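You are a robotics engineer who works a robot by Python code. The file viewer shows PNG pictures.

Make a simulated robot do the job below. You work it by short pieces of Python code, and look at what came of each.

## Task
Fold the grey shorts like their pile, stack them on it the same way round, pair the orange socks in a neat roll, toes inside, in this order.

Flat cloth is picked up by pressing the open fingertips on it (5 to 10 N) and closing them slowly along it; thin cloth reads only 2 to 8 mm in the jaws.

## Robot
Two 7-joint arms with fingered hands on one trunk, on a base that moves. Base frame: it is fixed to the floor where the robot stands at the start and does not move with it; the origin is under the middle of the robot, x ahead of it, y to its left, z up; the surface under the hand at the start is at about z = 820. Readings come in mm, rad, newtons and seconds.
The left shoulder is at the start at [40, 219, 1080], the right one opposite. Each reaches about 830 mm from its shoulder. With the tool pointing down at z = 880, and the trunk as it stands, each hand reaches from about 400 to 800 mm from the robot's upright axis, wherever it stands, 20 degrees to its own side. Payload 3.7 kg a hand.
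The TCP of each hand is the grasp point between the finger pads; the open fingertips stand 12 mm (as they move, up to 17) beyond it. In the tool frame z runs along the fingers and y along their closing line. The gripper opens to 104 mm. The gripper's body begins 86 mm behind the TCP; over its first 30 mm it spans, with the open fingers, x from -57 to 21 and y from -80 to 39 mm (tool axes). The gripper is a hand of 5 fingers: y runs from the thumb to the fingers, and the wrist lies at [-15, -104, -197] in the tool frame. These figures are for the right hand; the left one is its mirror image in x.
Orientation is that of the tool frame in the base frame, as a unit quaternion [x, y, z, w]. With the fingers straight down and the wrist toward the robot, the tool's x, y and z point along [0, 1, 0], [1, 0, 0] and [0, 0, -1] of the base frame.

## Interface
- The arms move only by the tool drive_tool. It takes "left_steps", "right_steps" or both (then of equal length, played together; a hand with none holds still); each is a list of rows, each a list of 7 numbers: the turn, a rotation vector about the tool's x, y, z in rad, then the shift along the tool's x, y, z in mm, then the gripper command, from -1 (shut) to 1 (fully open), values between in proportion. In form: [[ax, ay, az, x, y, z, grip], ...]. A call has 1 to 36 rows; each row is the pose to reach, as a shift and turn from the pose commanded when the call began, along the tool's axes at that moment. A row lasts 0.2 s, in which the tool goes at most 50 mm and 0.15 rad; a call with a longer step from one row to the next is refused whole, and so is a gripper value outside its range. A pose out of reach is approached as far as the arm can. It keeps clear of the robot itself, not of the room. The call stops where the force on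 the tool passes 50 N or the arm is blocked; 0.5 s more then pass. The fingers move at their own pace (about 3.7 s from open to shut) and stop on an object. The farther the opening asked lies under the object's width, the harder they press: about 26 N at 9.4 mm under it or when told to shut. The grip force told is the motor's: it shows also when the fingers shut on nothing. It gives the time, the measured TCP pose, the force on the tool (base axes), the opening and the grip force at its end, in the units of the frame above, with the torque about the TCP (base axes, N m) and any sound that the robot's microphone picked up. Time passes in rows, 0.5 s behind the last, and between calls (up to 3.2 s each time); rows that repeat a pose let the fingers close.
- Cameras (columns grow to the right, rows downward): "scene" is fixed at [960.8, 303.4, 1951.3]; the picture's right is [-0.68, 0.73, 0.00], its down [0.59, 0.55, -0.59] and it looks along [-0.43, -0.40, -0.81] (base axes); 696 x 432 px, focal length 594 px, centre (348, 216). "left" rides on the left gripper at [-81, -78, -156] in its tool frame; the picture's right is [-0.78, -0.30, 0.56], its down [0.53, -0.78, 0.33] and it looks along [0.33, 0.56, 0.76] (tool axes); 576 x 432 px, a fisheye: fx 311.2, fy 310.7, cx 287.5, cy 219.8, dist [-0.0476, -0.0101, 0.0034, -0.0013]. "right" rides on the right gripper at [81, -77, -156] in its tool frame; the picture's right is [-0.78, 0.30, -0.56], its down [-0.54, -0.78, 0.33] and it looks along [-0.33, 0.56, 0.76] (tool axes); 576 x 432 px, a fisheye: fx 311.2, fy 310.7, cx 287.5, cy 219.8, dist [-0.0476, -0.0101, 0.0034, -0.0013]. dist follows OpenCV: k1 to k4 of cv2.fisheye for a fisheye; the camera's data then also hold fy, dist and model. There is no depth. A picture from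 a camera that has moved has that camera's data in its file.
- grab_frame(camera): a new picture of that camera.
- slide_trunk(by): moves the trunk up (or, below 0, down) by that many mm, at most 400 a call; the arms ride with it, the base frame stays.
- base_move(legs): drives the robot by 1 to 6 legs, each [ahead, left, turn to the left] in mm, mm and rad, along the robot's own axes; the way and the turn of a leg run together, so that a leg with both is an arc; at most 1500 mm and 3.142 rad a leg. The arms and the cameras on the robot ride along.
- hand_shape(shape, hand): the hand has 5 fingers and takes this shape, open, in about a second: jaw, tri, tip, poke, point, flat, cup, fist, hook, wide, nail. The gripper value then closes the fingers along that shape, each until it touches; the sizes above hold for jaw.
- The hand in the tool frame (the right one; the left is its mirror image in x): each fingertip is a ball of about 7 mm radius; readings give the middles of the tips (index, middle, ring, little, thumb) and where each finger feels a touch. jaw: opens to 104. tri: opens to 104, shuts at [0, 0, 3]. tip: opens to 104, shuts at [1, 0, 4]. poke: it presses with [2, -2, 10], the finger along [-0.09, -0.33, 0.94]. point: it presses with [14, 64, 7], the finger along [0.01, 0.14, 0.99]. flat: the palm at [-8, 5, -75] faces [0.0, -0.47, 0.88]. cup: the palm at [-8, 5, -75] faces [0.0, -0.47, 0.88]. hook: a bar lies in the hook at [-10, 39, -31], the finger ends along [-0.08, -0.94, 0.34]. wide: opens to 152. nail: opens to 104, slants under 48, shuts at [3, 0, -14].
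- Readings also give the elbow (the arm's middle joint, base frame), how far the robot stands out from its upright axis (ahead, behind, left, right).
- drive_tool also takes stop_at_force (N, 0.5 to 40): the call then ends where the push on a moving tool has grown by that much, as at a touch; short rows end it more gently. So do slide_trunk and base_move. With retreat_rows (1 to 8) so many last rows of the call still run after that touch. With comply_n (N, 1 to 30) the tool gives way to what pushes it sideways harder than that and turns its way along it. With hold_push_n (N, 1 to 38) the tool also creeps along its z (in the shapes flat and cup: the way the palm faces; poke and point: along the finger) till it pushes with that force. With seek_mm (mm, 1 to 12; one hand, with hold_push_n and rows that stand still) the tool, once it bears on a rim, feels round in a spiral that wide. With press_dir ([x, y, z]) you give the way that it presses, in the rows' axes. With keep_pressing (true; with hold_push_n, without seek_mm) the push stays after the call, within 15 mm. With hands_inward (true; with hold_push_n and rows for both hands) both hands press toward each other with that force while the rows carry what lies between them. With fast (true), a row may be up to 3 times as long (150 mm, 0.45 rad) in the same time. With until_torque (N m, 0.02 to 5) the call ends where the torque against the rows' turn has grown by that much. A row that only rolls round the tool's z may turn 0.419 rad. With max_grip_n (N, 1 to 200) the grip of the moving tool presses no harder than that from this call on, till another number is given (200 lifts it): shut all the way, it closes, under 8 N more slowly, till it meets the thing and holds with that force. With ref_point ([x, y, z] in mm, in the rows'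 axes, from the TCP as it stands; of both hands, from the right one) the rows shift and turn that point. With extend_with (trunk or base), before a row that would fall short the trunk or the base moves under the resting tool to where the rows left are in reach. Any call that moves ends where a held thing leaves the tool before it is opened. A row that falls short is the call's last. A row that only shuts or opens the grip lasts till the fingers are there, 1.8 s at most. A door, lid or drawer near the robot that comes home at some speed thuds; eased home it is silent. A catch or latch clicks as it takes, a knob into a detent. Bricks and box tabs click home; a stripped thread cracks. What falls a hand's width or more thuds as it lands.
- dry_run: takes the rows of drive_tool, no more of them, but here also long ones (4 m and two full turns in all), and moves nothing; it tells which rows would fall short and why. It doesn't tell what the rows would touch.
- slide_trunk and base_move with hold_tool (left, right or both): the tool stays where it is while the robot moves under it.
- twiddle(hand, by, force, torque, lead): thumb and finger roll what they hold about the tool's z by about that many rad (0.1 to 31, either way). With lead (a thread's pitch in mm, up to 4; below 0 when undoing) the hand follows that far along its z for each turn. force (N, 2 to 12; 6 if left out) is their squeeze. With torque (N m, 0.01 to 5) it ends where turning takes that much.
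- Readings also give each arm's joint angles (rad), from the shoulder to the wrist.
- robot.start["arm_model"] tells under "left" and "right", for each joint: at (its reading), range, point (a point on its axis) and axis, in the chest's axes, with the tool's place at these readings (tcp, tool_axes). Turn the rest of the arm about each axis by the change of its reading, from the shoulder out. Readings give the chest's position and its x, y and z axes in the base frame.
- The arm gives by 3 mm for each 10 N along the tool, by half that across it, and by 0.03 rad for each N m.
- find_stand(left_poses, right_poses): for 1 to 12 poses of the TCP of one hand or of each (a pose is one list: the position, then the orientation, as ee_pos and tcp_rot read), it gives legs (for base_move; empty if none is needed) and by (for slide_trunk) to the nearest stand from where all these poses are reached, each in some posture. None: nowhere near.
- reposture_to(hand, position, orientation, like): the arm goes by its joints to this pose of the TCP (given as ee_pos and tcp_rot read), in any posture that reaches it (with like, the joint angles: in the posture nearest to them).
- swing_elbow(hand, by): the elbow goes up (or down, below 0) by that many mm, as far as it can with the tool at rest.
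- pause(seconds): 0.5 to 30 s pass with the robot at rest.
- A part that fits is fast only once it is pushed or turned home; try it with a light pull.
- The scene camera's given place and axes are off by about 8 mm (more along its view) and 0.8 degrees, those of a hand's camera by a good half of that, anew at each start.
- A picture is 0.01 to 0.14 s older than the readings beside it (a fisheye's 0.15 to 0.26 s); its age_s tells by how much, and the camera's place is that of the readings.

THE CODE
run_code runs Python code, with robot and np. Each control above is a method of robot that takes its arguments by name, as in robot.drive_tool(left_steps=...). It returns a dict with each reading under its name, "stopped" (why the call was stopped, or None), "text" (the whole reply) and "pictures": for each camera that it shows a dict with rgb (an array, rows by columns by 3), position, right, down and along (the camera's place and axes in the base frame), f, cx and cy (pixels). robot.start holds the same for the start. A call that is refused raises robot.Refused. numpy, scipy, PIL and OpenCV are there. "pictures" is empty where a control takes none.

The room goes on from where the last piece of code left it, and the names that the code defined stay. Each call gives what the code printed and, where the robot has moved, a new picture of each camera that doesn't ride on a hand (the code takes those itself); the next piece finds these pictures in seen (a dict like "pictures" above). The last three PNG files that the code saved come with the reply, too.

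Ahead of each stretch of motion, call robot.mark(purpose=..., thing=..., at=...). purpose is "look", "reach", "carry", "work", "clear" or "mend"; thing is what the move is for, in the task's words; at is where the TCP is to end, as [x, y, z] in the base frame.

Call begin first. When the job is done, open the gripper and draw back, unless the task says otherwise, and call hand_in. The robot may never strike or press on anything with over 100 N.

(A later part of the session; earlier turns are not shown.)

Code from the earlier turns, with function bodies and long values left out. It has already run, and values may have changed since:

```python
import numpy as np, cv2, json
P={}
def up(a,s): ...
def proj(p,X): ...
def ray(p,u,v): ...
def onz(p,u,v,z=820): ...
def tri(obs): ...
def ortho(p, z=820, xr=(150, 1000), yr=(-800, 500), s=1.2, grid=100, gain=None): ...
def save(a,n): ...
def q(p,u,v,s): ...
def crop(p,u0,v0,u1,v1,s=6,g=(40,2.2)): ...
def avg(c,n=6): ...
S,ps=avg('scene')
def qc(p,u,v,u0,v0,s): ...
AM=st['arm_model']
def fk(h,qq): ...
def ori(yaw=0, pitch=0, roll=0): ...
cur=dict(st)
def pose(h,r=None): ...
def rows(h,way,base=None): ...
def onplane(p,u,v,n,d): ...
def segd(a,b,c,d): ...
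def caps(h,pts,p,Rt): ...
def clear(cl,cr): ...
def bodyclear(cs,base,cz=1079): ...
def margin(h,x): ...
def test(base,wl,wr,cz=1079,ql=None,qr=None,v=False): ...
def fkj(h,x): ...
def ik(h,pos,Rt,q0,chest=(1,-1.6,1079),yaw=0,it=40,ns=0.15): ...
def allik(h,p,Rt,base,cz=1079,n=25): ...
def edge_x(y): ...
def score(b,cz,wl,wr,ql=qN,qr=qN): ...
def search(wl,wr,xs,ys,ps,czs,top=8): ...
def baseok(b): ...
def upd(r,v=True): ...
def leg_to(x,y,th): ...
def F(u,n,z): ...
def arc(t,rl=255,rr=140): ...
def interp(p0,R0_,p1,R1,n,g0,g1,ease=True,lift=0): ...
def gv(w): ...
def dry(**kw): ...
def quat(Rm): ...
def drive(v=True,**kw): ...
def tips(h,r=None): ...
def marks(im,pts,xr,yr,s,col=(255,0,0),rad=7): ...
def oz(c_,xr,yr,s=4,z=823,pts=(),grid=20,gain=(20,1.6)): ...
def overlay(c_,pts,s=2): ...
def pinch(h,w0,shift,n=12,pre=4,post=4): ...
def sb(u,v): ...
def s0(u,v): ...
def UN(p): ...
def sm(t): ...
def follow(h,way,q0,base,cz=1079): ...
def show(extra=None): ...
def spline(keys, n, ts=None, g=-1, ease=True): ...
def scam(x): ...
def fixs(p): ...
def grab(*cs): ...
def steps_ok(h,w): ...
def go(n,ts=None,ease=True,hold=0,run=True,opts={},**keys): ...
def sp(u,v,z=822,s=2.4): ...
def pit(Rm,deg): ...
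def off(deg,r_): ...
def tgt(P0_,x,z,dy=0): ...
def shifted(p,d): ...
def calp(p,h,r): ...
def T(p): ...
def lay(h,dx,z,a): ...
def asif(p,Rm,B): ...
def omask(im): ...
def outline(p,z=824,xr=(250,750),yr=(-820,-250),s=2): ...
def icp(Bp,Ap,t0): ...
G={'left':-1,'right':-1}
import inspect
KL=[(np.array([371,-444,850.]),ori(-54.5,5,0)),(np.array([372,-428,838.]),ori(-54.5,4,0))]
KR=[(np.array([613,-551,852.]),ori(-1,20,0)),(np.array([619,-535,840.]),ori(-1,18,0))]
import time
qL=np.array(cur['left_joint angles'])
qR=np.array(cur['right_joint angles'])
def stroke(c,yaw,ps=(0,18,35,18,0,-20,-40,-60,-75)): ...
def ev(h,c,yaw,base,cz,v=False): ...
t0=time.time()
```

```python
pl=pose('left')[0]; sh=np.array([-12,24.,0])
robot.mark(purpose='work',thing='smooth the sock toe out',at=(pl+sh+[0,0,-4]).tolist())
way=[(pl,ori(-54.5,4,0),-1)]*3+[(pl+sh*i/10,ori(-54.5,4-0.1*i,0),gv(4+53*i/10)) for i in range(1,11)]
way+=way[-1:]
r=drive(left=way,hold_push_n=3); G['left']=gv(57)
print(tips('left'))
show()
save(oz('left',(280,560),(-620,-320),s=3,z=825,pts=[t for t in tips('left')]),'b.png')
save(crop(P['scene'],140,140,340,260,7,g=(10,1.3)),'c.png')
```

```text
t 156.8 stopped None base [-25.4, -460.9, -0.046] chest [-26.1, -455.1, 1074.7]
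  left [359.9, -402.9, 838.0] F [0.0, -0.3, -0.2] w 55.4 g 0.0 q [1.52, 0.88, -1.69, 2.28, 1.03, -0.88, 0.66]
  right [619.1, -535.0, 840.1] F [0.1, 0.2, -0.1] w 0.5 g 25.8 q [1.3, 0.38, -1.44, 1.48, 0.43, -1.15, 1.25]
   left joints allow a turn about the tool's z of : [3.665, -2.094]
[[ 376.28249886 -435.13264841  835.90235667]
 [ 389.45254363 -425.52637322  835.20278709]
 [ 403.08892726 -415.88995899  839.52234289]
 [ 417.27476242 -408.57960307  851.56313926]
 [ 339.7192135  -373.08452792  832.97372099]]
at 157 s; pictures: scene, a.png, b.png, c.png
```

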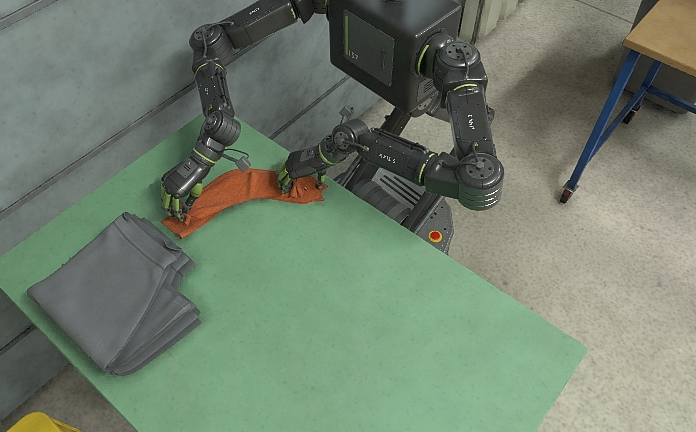

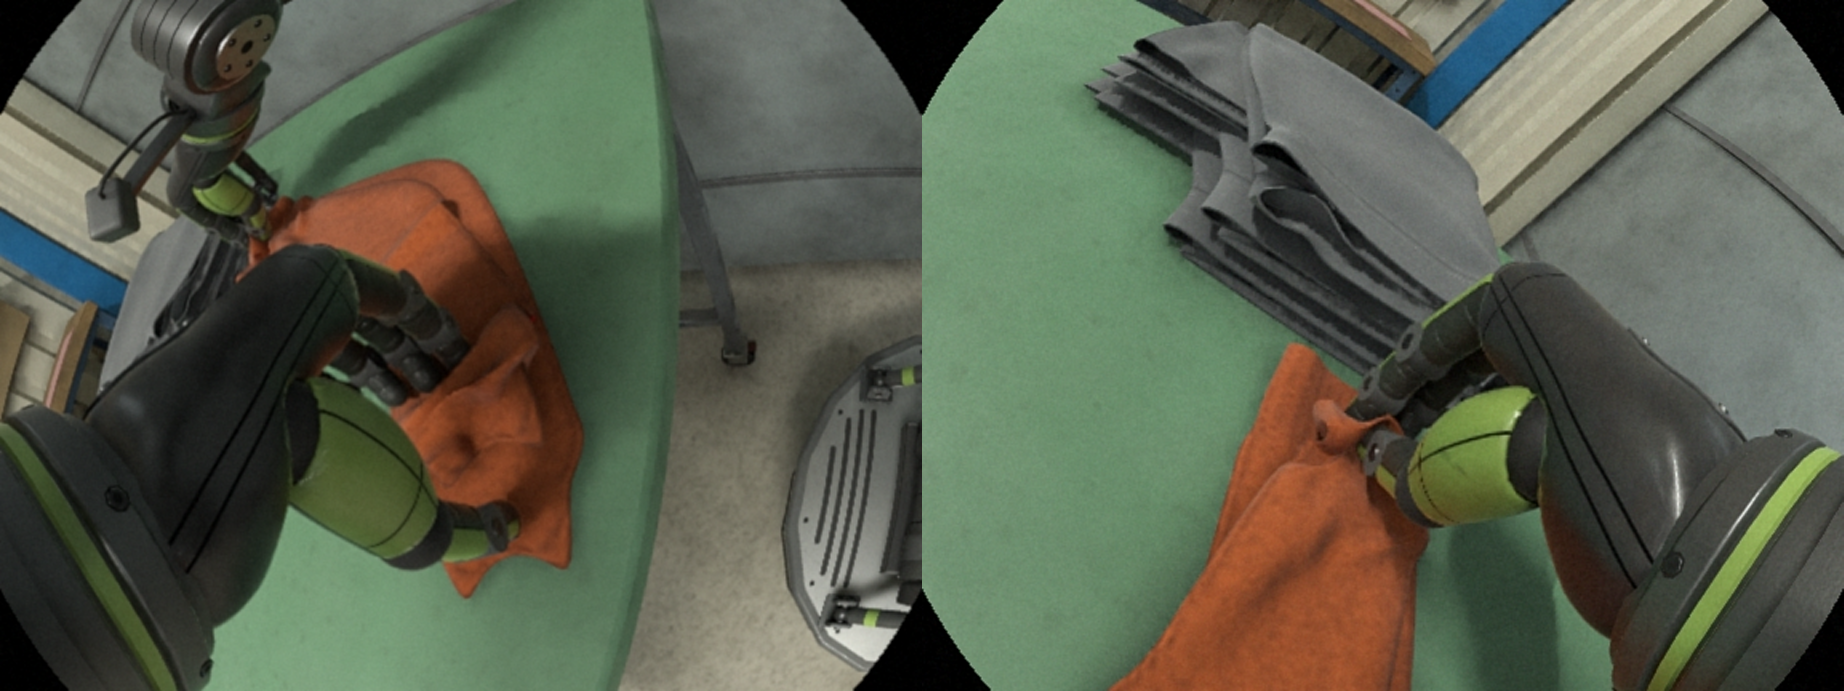

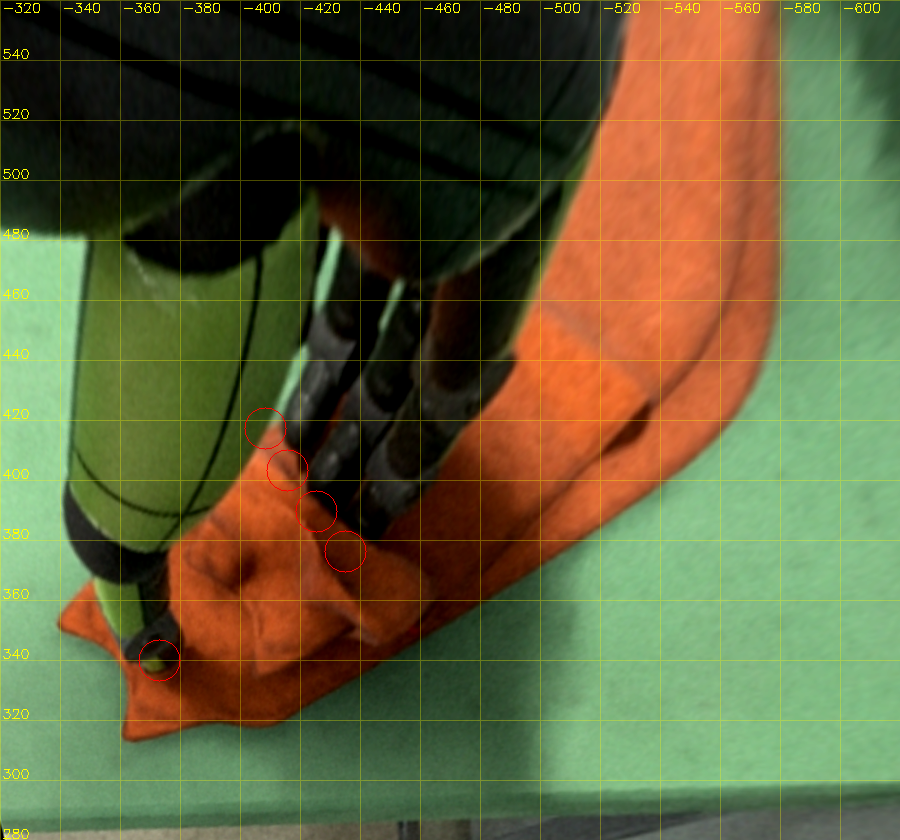

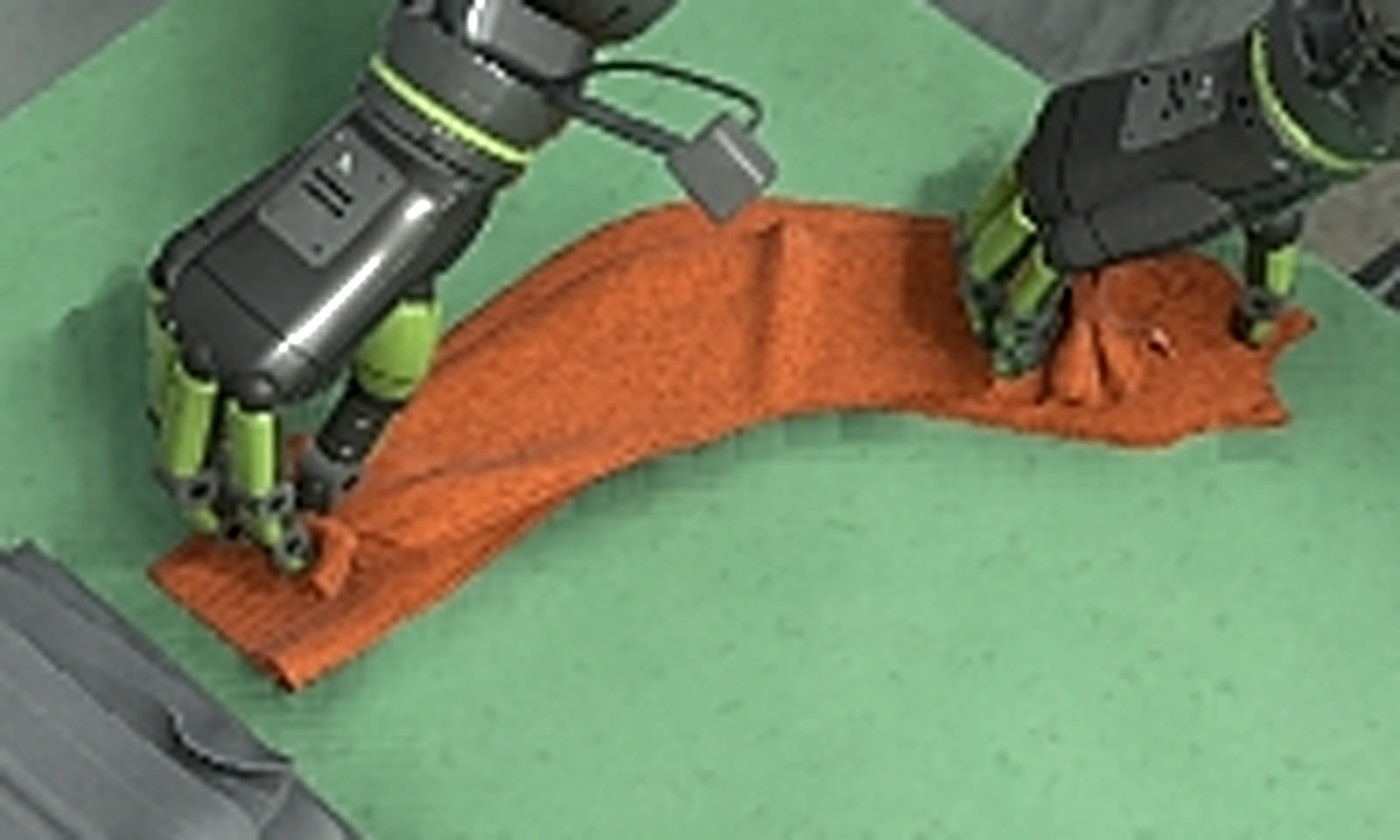

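```python
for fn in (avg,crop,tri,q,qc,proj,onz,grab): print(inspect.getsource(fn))
pa=avg('left',5); ps=fixs(avg('scene',6))
save(crop(pa,220,170,400,390,5,g=(10,1.8)),'a.png')
save(crop(ps,260,160,340,215,16,g=(10,1.5)),'b.png')
```

```text
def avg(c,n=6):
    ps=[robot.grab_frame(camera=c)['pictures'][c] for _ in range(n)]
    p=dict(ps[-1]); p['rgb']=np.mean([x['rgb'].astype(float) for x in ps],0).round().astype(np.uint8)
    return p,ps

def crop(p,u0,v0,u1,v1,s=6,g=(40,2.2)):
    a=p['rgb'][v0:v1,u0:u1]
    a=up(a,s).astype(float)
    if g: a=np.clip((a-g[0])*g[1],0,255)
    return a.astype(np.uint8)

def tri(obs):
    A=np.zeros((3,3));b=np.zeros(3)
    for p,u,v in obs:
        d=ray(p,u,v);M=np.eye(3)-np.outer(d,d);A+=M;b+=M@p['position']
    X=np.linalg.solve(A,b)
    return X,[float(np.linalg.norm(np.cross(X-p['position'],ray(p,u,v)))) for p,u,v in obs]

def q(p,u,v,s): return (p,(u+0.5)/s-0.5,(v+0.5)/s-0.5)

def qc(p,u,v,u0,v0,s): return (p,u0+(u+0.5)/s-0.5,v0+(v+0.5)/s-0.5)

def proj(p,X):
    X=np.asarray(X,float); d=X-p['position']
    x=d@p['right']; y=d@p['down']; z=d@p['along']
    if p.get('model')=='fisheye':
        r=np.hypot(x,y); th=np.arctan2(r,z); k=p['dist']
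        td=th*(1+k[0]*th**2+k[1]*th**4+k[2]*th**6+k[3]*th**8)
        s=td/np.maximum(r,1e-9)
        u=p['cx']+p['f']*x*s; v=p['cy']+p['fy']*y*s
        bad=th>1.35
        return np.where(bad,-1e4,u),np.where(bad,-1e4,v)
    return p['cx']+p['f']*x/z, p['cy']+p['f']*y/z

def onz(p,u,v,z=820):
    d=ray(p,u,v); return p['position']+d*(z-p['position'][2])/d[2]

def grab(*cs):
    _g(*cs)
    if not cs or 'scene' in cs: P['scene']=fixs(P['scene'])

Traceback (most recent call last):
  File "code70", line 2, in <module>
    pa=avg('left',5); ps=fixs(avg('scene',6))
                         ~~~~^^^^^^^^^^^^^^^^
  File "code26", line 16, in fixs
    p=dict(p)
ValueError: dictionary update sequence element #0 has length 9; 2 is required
at 157 s; pictures: none, as the robot has not moved
```

```python
def av(c,n=5):
    p=avg(c,n)[0]
    return fixs(p) if c=='scene' else p
pa=av('left'); ps=av('scene',6)
print(pa['position'],P['left']['position'])
save(crop(pa,220,170,400,390,5,g=(10,1.8)),'a.png')
save(crop(ps,260,160,340,215,16,g=(10,1.5)),'b.png')
```

```text
[ 243.5 -381.7  990.3] [ 245.42045073 -377.50608989  990.18603967]
at 157 s; pictures: a.png, b.png
```

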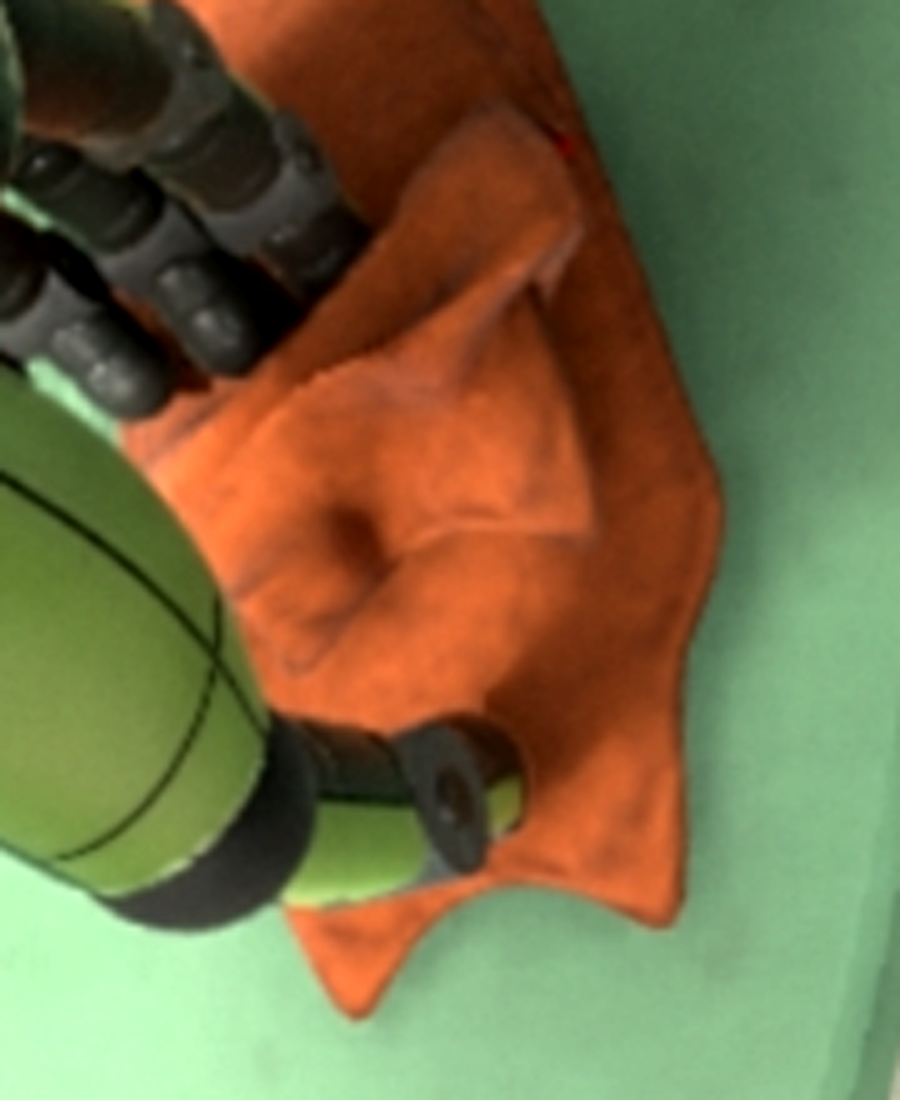

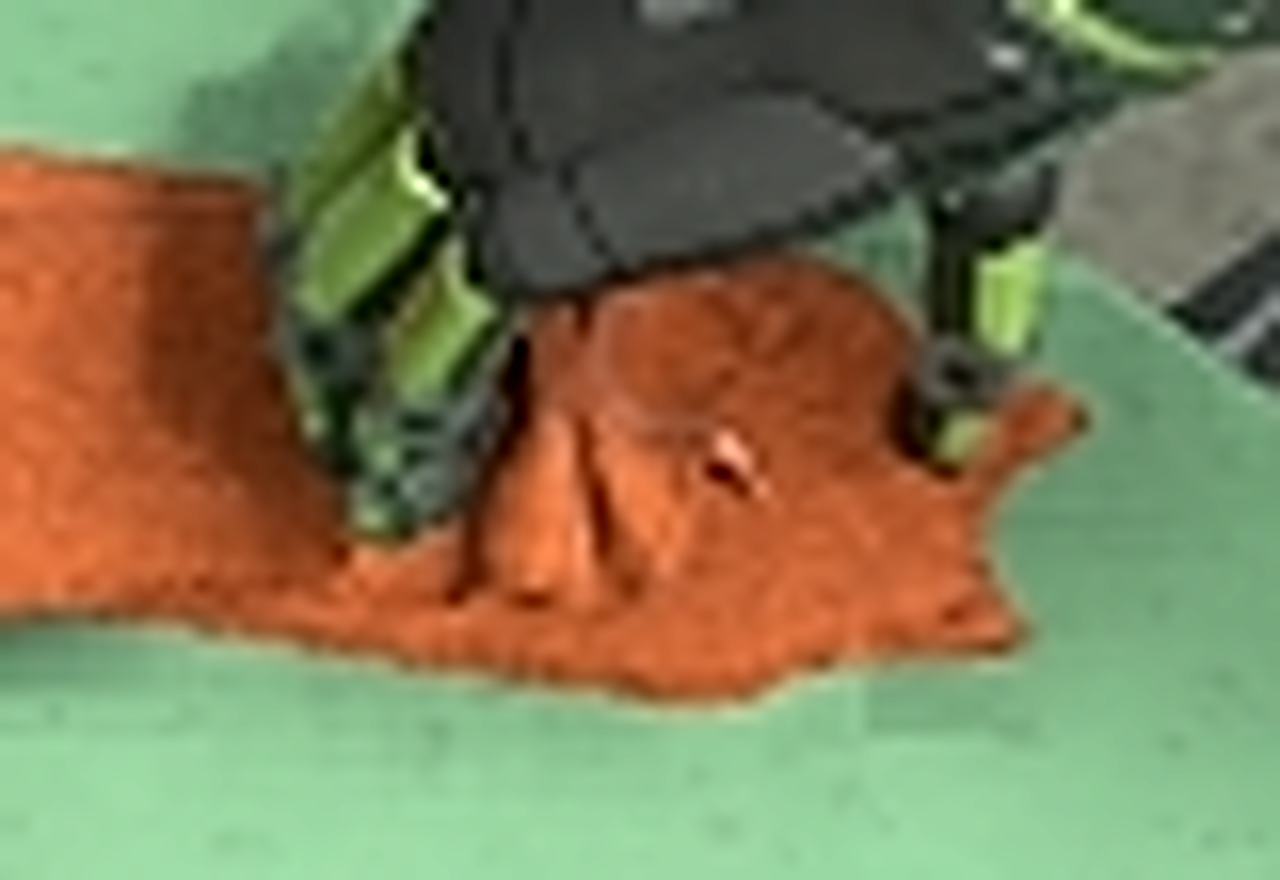

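```python
def av(c,n=5):
    grab(c); p=dict(P[c]); p['rgb']=avg(c,n)[0]['rgb']; return p
pa=av('left'); ps=av('scene',6)
for nm,l,s_ in (('A outer pt',(670,920),(1085,412)),('A inner pt',(358,1015),(1025,635)),('A notch',(515,882),(985,530)),('B inner pt',(300,672),(755,490)),('B notch',(430,525),(620,390)),('B outer pt',(590,535),(735,310))):
    X,e=tri([qc(pa,*l,220,170,5),qc(ps,*s_,260,160,16)])
    print(nm,X.round(1),np.round(e,1),onz(*qc(pa,*l,220,170,5),z=823).round(),onz(*qc(pa,*l,220,170,5),z=835).round())
```

```text
A outer pt [ 315.3 -362.6  823.1] [1.2 1.2] [ 315. -362.  823.] [ 310. -363.  835.]
A inner pt [ 353.2 -340.   823.3] [0.8 0.8] [ 353. -339.  823.] [ 345. -342.  835.]
A notch [ 339.3 -361.9  817.1] [0.8 0.8] [ 336. -362.  823.] [ 329. -363.  835.]
B inner pt [ 366.6 -382.6  834.7] [1. 1.] [ 375. -382.  823.] [ 366. -382.  835.]
B notch [ 361.4 -410.3  826.5] [6.8 6.8] [ 360. -405.  823.] [ 352. -403.  835.]
B outer pt [ 337.8 -410.4  825.6] [5.5 5.5] [ 336. -406.  823.] [ 330. -404.  835.]
at 157 s; pictures: none, as the robot has not moved
```

```python
def dv(yaw): return np.array([np.cos(np.radians(yaw)),np.sin(np.radians(yaw)),0])
th=np.array([360.,-410,0]); yw=-58
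T=th+dv(yw)*17.5
robot.mark(purpose='mend',thing='smooth the bunched sock toe out',at=[float(T[0]),float(T[1]),834.])
pl=pose('left')[0]
r=go(9,ts=[0,.3,.72,1],left=[(pl+[1,-2,19],ori(-55,4,0),gv(50)),(T+[0,0,858],ori(yw,5,0),gv(21)),(T+[0,0,841],ori(yw,5,0),gv(21))])
print(tips('left'))
pa=av('left',3); save(crop(pa,220,170,400,390,4,g=(10,1.8)),'a.png')
```

```text
every row is in reach
t 159.1 stopped None base [-25.4, -460.9, -0.046] chest [-26.0, -455.2, 1074.7]
  left [369.0, -426.0, 840.7] F [-0.1, -0.2, -0.4] w 18.1 g 0.1 q [1.51, 0.83, -1.67, 2.22, 1.04, -0.84, 0.62]
  right [618.8, -534.8, 839.7] F [-0.3, 0.1, 0.2] w 0.5 g 26.1 q [1.3, 0.38, -1.44, 1.48, 0.42, -1.15, 1.25]
   left joints allow a turn about the tool's z of : [3.491, -2.269]
[[ 373.58123542 -443.44706996  838.15598116]
 [ 387.89292636 -434.27063196  837.78384145]
 [ 402.21600645 -425.31664445  842.14566268]
 [ 414.24826831 -418.19514735  854.45821536]
 [ 360.52100599 -412.08797565  836.38465076]]
at 159 s; pictures: scene, a.png
```

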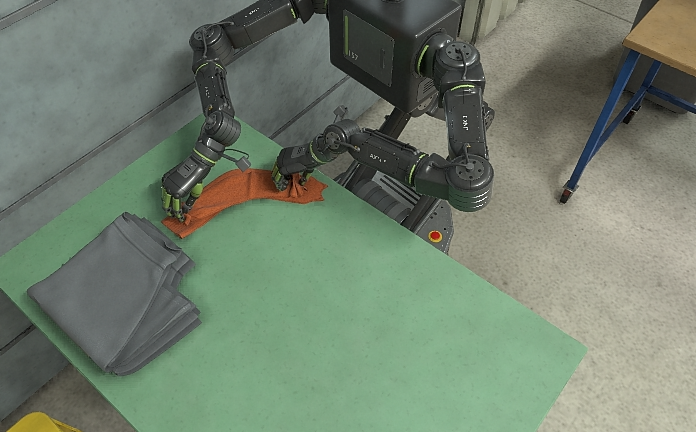

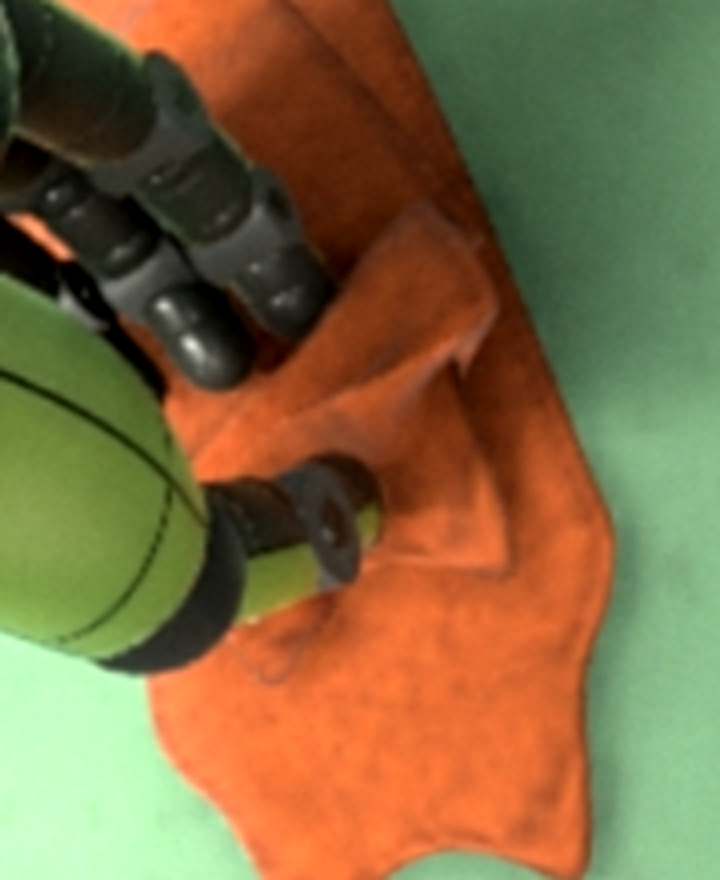

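```python
pl=pose('left')[0]; sh=np.array([-10.,22,0])
way=[(pl,ori(-58,5,0),gv(21))]*5+[(pl+sh*i/10,ori(-58-0.2*i,5-0.3*i,0),gv(21+44*i/10)) for i in range(1,11)]
way+=way[-1:]
r=drive(left=way,hold_push_n=5); G['left']=gv(65)
print(tips('left'))
show()
save(oz('left',(280,560),(-620,-320),s=3,z=825,pts=[t for t in tips('left')]),'b.png')
save(crop(P['scene'],140,140,340,260,7,g=(10,1.3)),'c.png')
```

```text
t 162.9 stopped None base [-25.4, -460.9, -0.046] chest [-26.8, -455.1, 1074.6]
  left [359.5, -404.2, 834.1] F [-0.3, 0.6, 6.2] w 62.1 g 6.6 q [1.52, 0.87, -1.7, 2.23, 1.15, -0.84, 0.49]
  right [618.5, -534.6, 840.0] F [-0.3, 0.3, 0.0] w 0.5 g 26.4 q [1.3, 0.38, -1.44, 1.48, 0.42, -1.15, 1.25]
   left joints allow a turn about the tool's z of : [3.491, -2.269]
[[ 372.70584246 -438.58439182  831.28231932]
 [ 386.89796531 -430.76690886  831.30699966]
 [ 399.87231817 -419.83734265  835.14376266]
 [ 414.44013671 -413.50008531  847.31248619]
 [ 339.18329181 -370.67514844  829.53210155]]
at 163 s; pictures: scene, a.png, b.png, c.png
```

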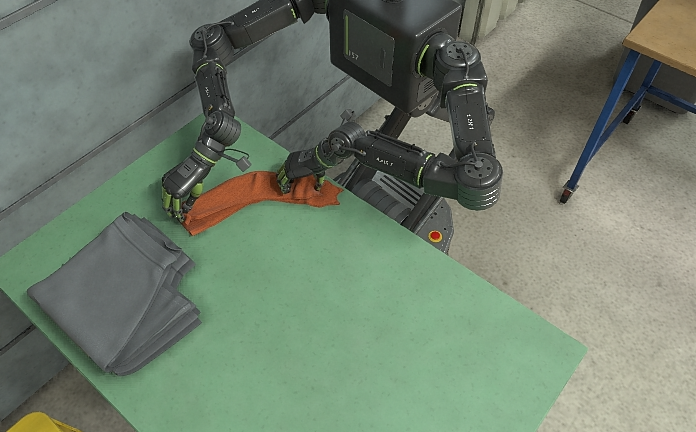

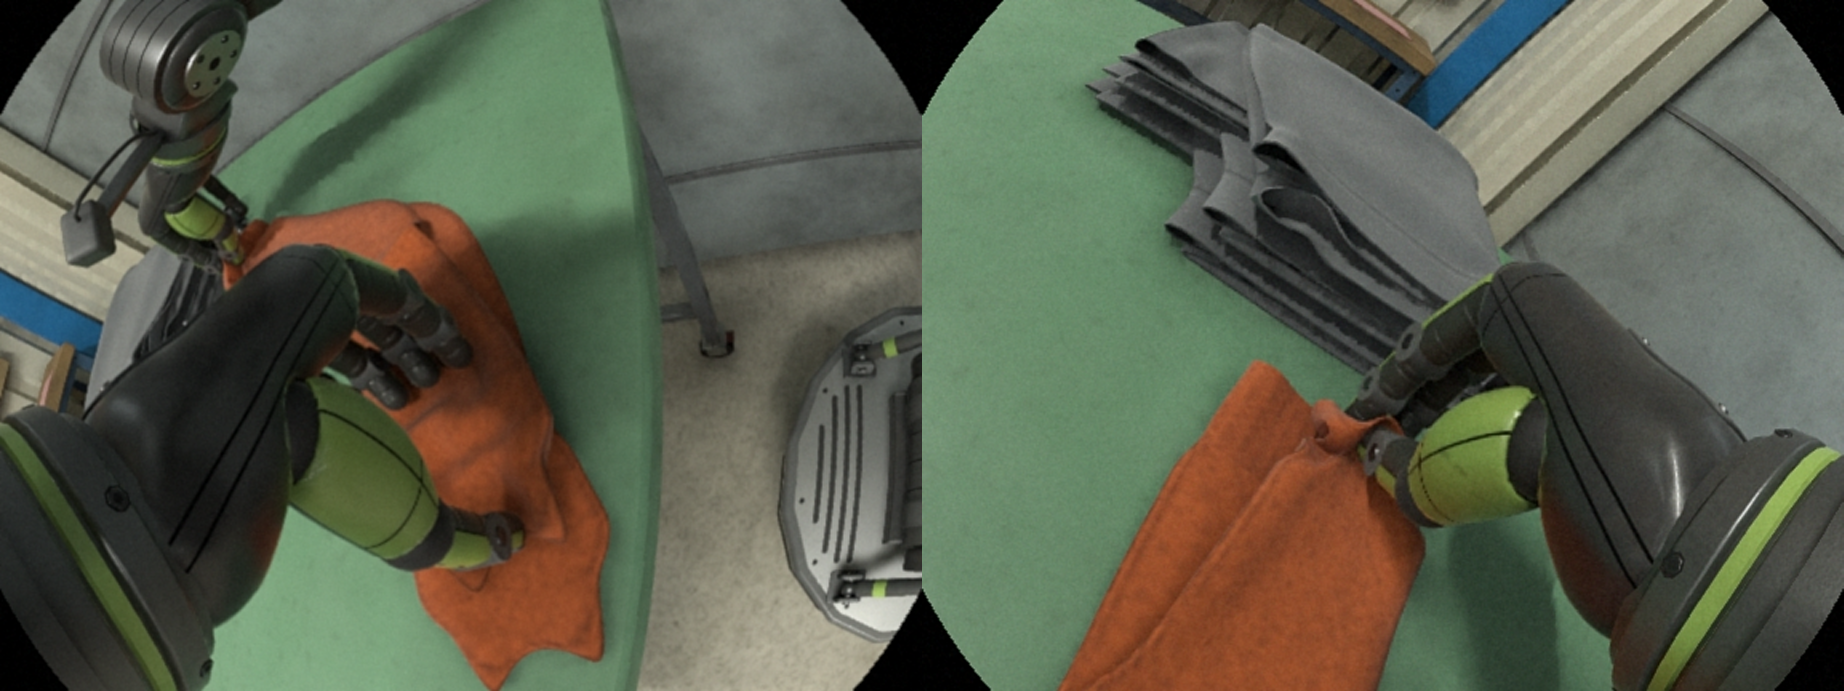

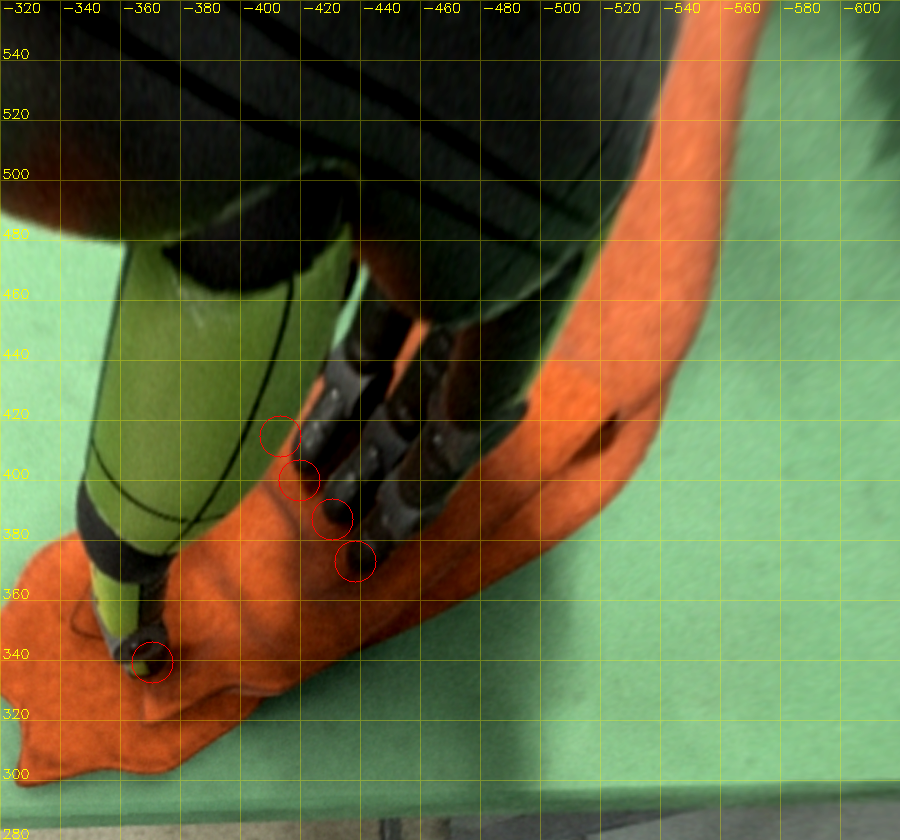

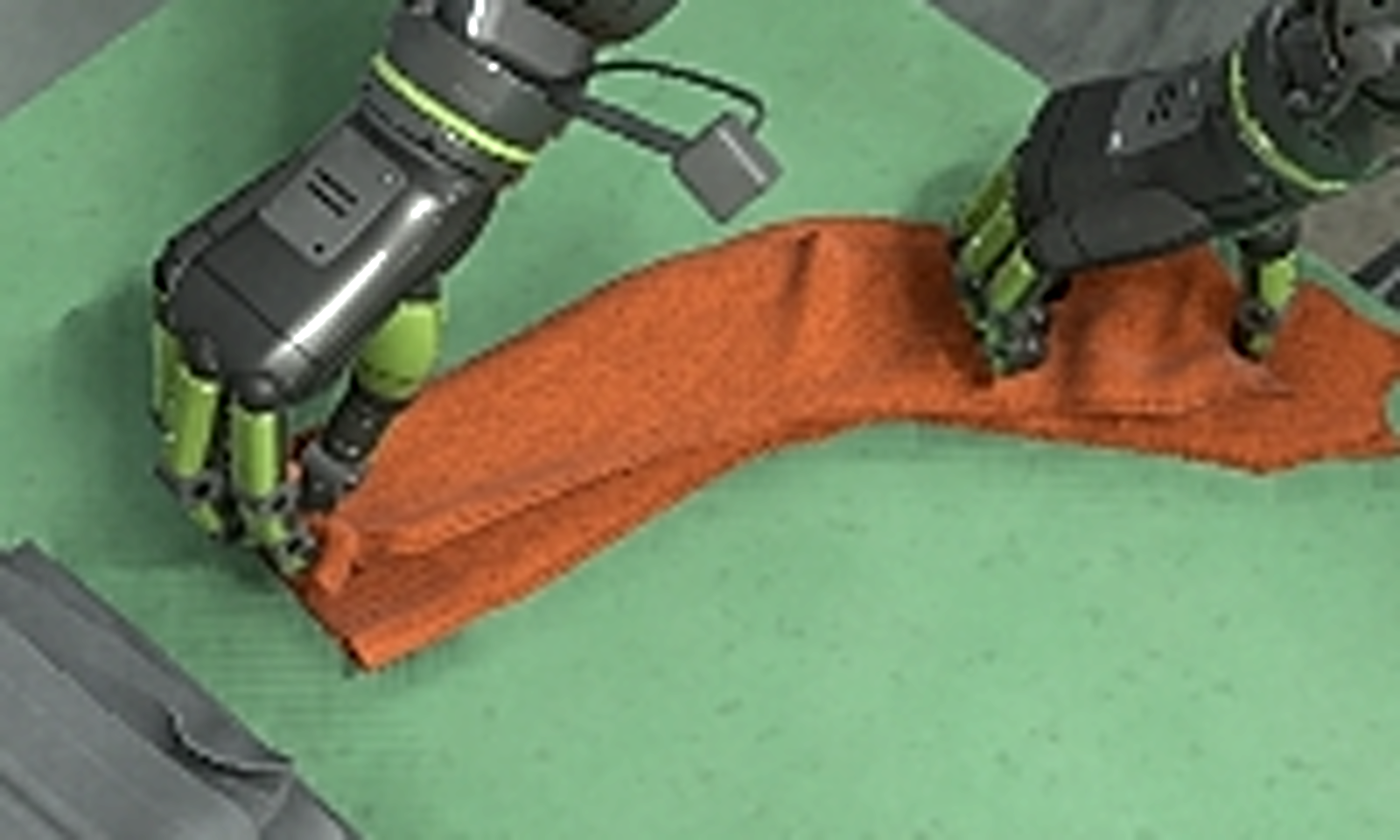

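```python
pr_=av('right',3); pl_=av('left',3); ps=av('scene',5)
save(np.hstack([oz(pl_,(260,540),(-600,-280),s=3,z=824,pts=[t for t in tips('left')]),oz(pr_,(420,700),(-660,-420),s=3,z=824,pts=[t for t in tips('right')])]),'a.png')
save(oz(ps,(270,700),(-640,-270),s=2.6,z=824,gain=(20,1.3)),'b.png')
print(tips('right'))
```

```text
[[ 627.48781198 -527.52952626  838.62973106]
 [ 628.4491351  -546.44495629  839.36618513]
 [ 620.13591547 -561.52640405  839.9495485 ]
 [ 617.28421437 -577.88062436  851.94526769]
 [ 617.43203266 -536.28479957  839.97006374]]
at 164 s; pictures: a.png, b.png
```

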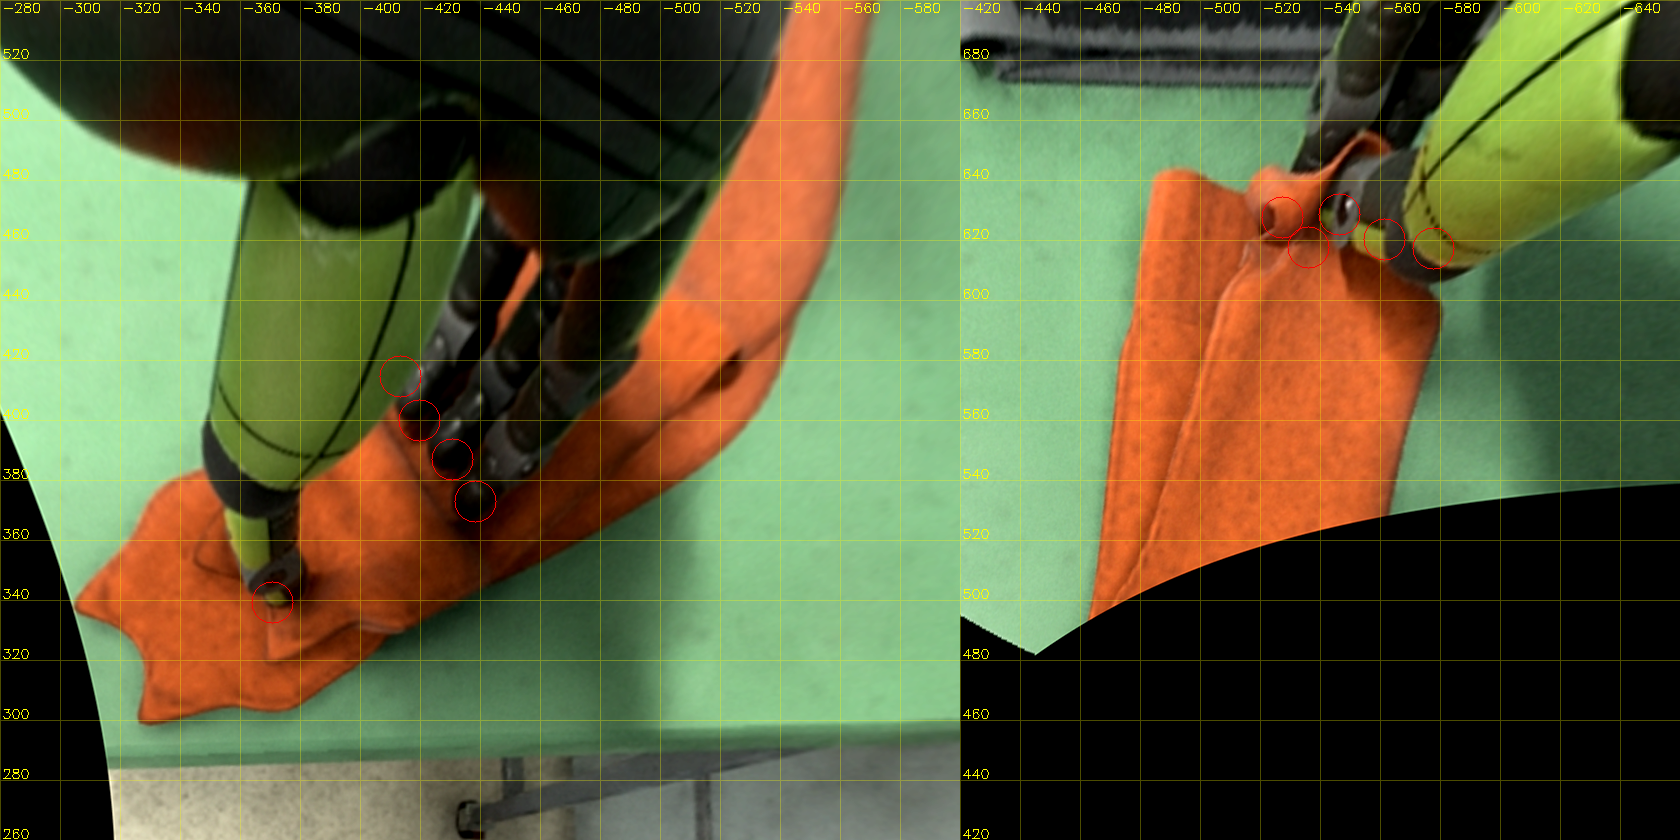

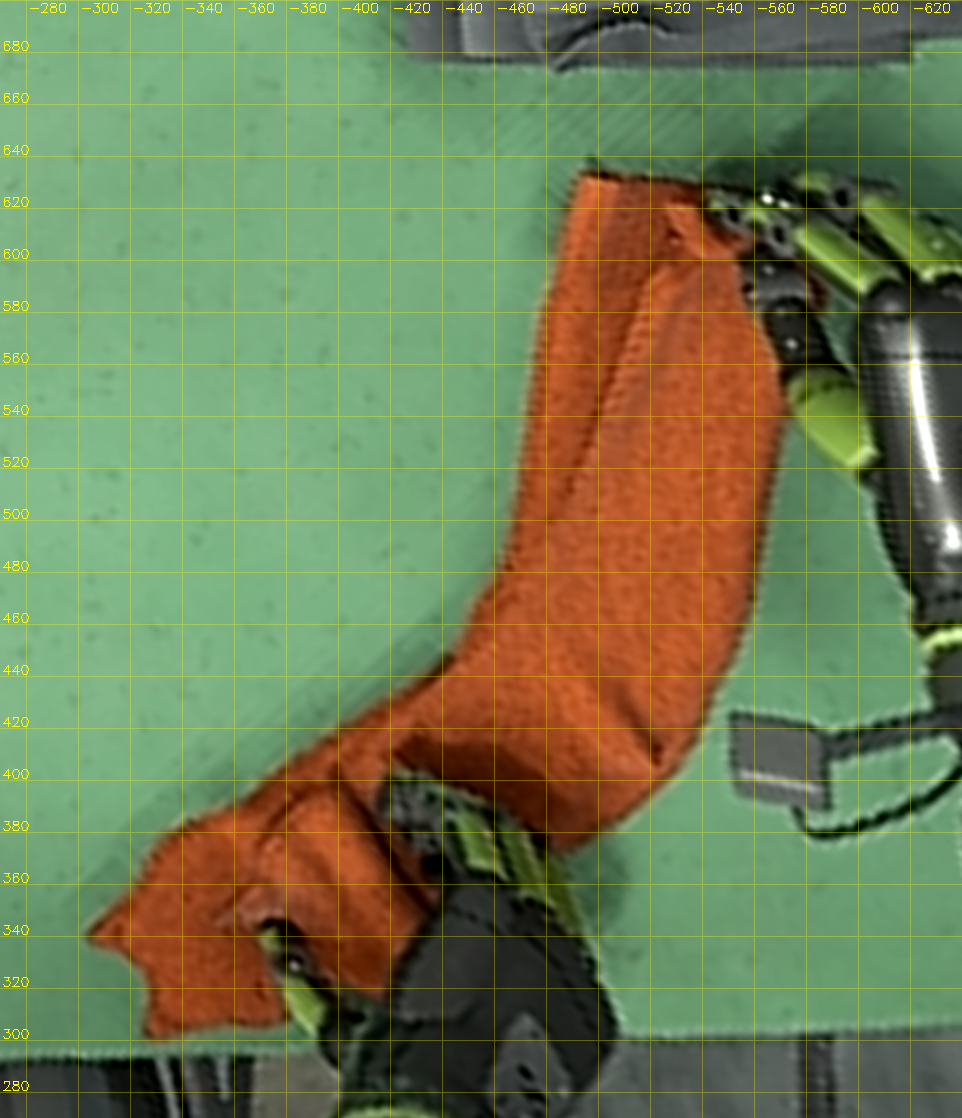

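```python
robot.mark(purpose='mend',thing='line up the orange socks',at=[584.,-505.,834.])
pr=pose('right')[0]
r=go(6,ts=[0,.6,1],right=[(np.array([594,-511,847.]),ori(-6,14,0)),(np.array([585,-505,837.]),ori(-8,10,0))])
pl,Rl=pose('left'); pr,Rr=pose('right')
th0=tips('left')[4]; th1=th0+[-15,43,0]
WL=[(pl,Rl,gv(65))]*4; 
for i in range(1,11):
    t=i/10; w=65+20*t; Rm=ori(-60,2+4*min(1,3*t),0)
    off=np.array([0,-(w/2+7),3.2]); off0=Rl.T@(th0-pl)
    off=off0+np.array([0,-(w-65)/2,0])
    WL.append((th0+(th1-th0)*t-Rm@off,Rm,gv(w)))
WL+=WL[-1:]
WR=[(pr,Rr,-1)]*len(WL)
print(np.round([w[0] for w in WL[3:]],1))
dd=dry(left=WL,right=WR)
if not any('fall short' in k for k in dd):
    r=drive(left=WL,right=WR,hold_push_n=4); G['left']=gv(85)
pr_=av('right',3); pl_=av('left',3); ps=av('scene',5)
save(np.hstack([oz(pl_,(260,540),(-600,-280),s=3,z=824,pts=[t for t in tips('left')]),oz(pr_,(420,700),(-660,-420),s=3,z=824,pts=[t for t in tips('right')])]),'a.png')
save(oz(ps,(270,700),(-640,-270),s=2.6,z=824,gain=(20,1.3)),'b.png')
save(np.hstack([up(pl_['rgb'],1.6),up(pr_['rgb'],1.6)]),'c.png')
```

```text
every row is in reach
t 165.3 stopped None base [-25.4, -460.9, -0.046] chest [-26.8, -454.8, 1074.2]
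  left [359.6, -404.1, 834.1] F [-1.0, 0.5, 6.5] w 43.7 g 0.2 q [1.53, 0.88, -1.7, 2.23, 1.15, -0.84, 0.49]
  right [585.5, -504.7, 837.7] F [-0.6, -0.5, 0.5] w 0.5 g 25.3 q [1.33, 0.27, -1.42, 1.46, 0.55, -1.39, 1.31]
   right joints allow a turn about the tool's z of : [1.396, -2.094]
[[ 359.6 -404.1  834.1]
 [ 358.6 -400.5  835. ]
 [ 357.5 -397.   835.8]
 [ 356.5 -393.5  836.6]
 [ 355.4 -390.   837. ]
 [ 354.4 -386.6  837.1]
 [ 353.4 -383.1  837.2]
 [ 352.4 -379.7  837.3]
 [ 351.4 -376.2  837.4]
 [ 350.4 -372.8  837.5]
 [ 349.4 -369.4  837.6]
 [ 349.4 -369.4  837.6]]
every row is in reach
t 168.8 stopped None base [-25.4, -460.9, -0.046] chest [-27.2, -455.0, 1074.2]
  left [350.3, -369.5, 837.8] F [1.2, -2.0, 4.3] w 86.7 g 0.1 q [1.5, 1.06, -1.69, 2.31, 1.16, -0.74, 0.38]
  right [586.4, -504.6, 833.1] F [-1.0, -0.3, 3.5] w 0.5 g 26.0 q [1.32, 0.26, -1.42, 1.45, 0.54, -1.38, 1.31]
   left joints allow a turn about the tool's z of : [3.491, -2.269]
   right joints allow a turn about the tool's z of : [1.396, -2.094]
at 169 s; pictures: scene, a.png, b.png, c.png
```

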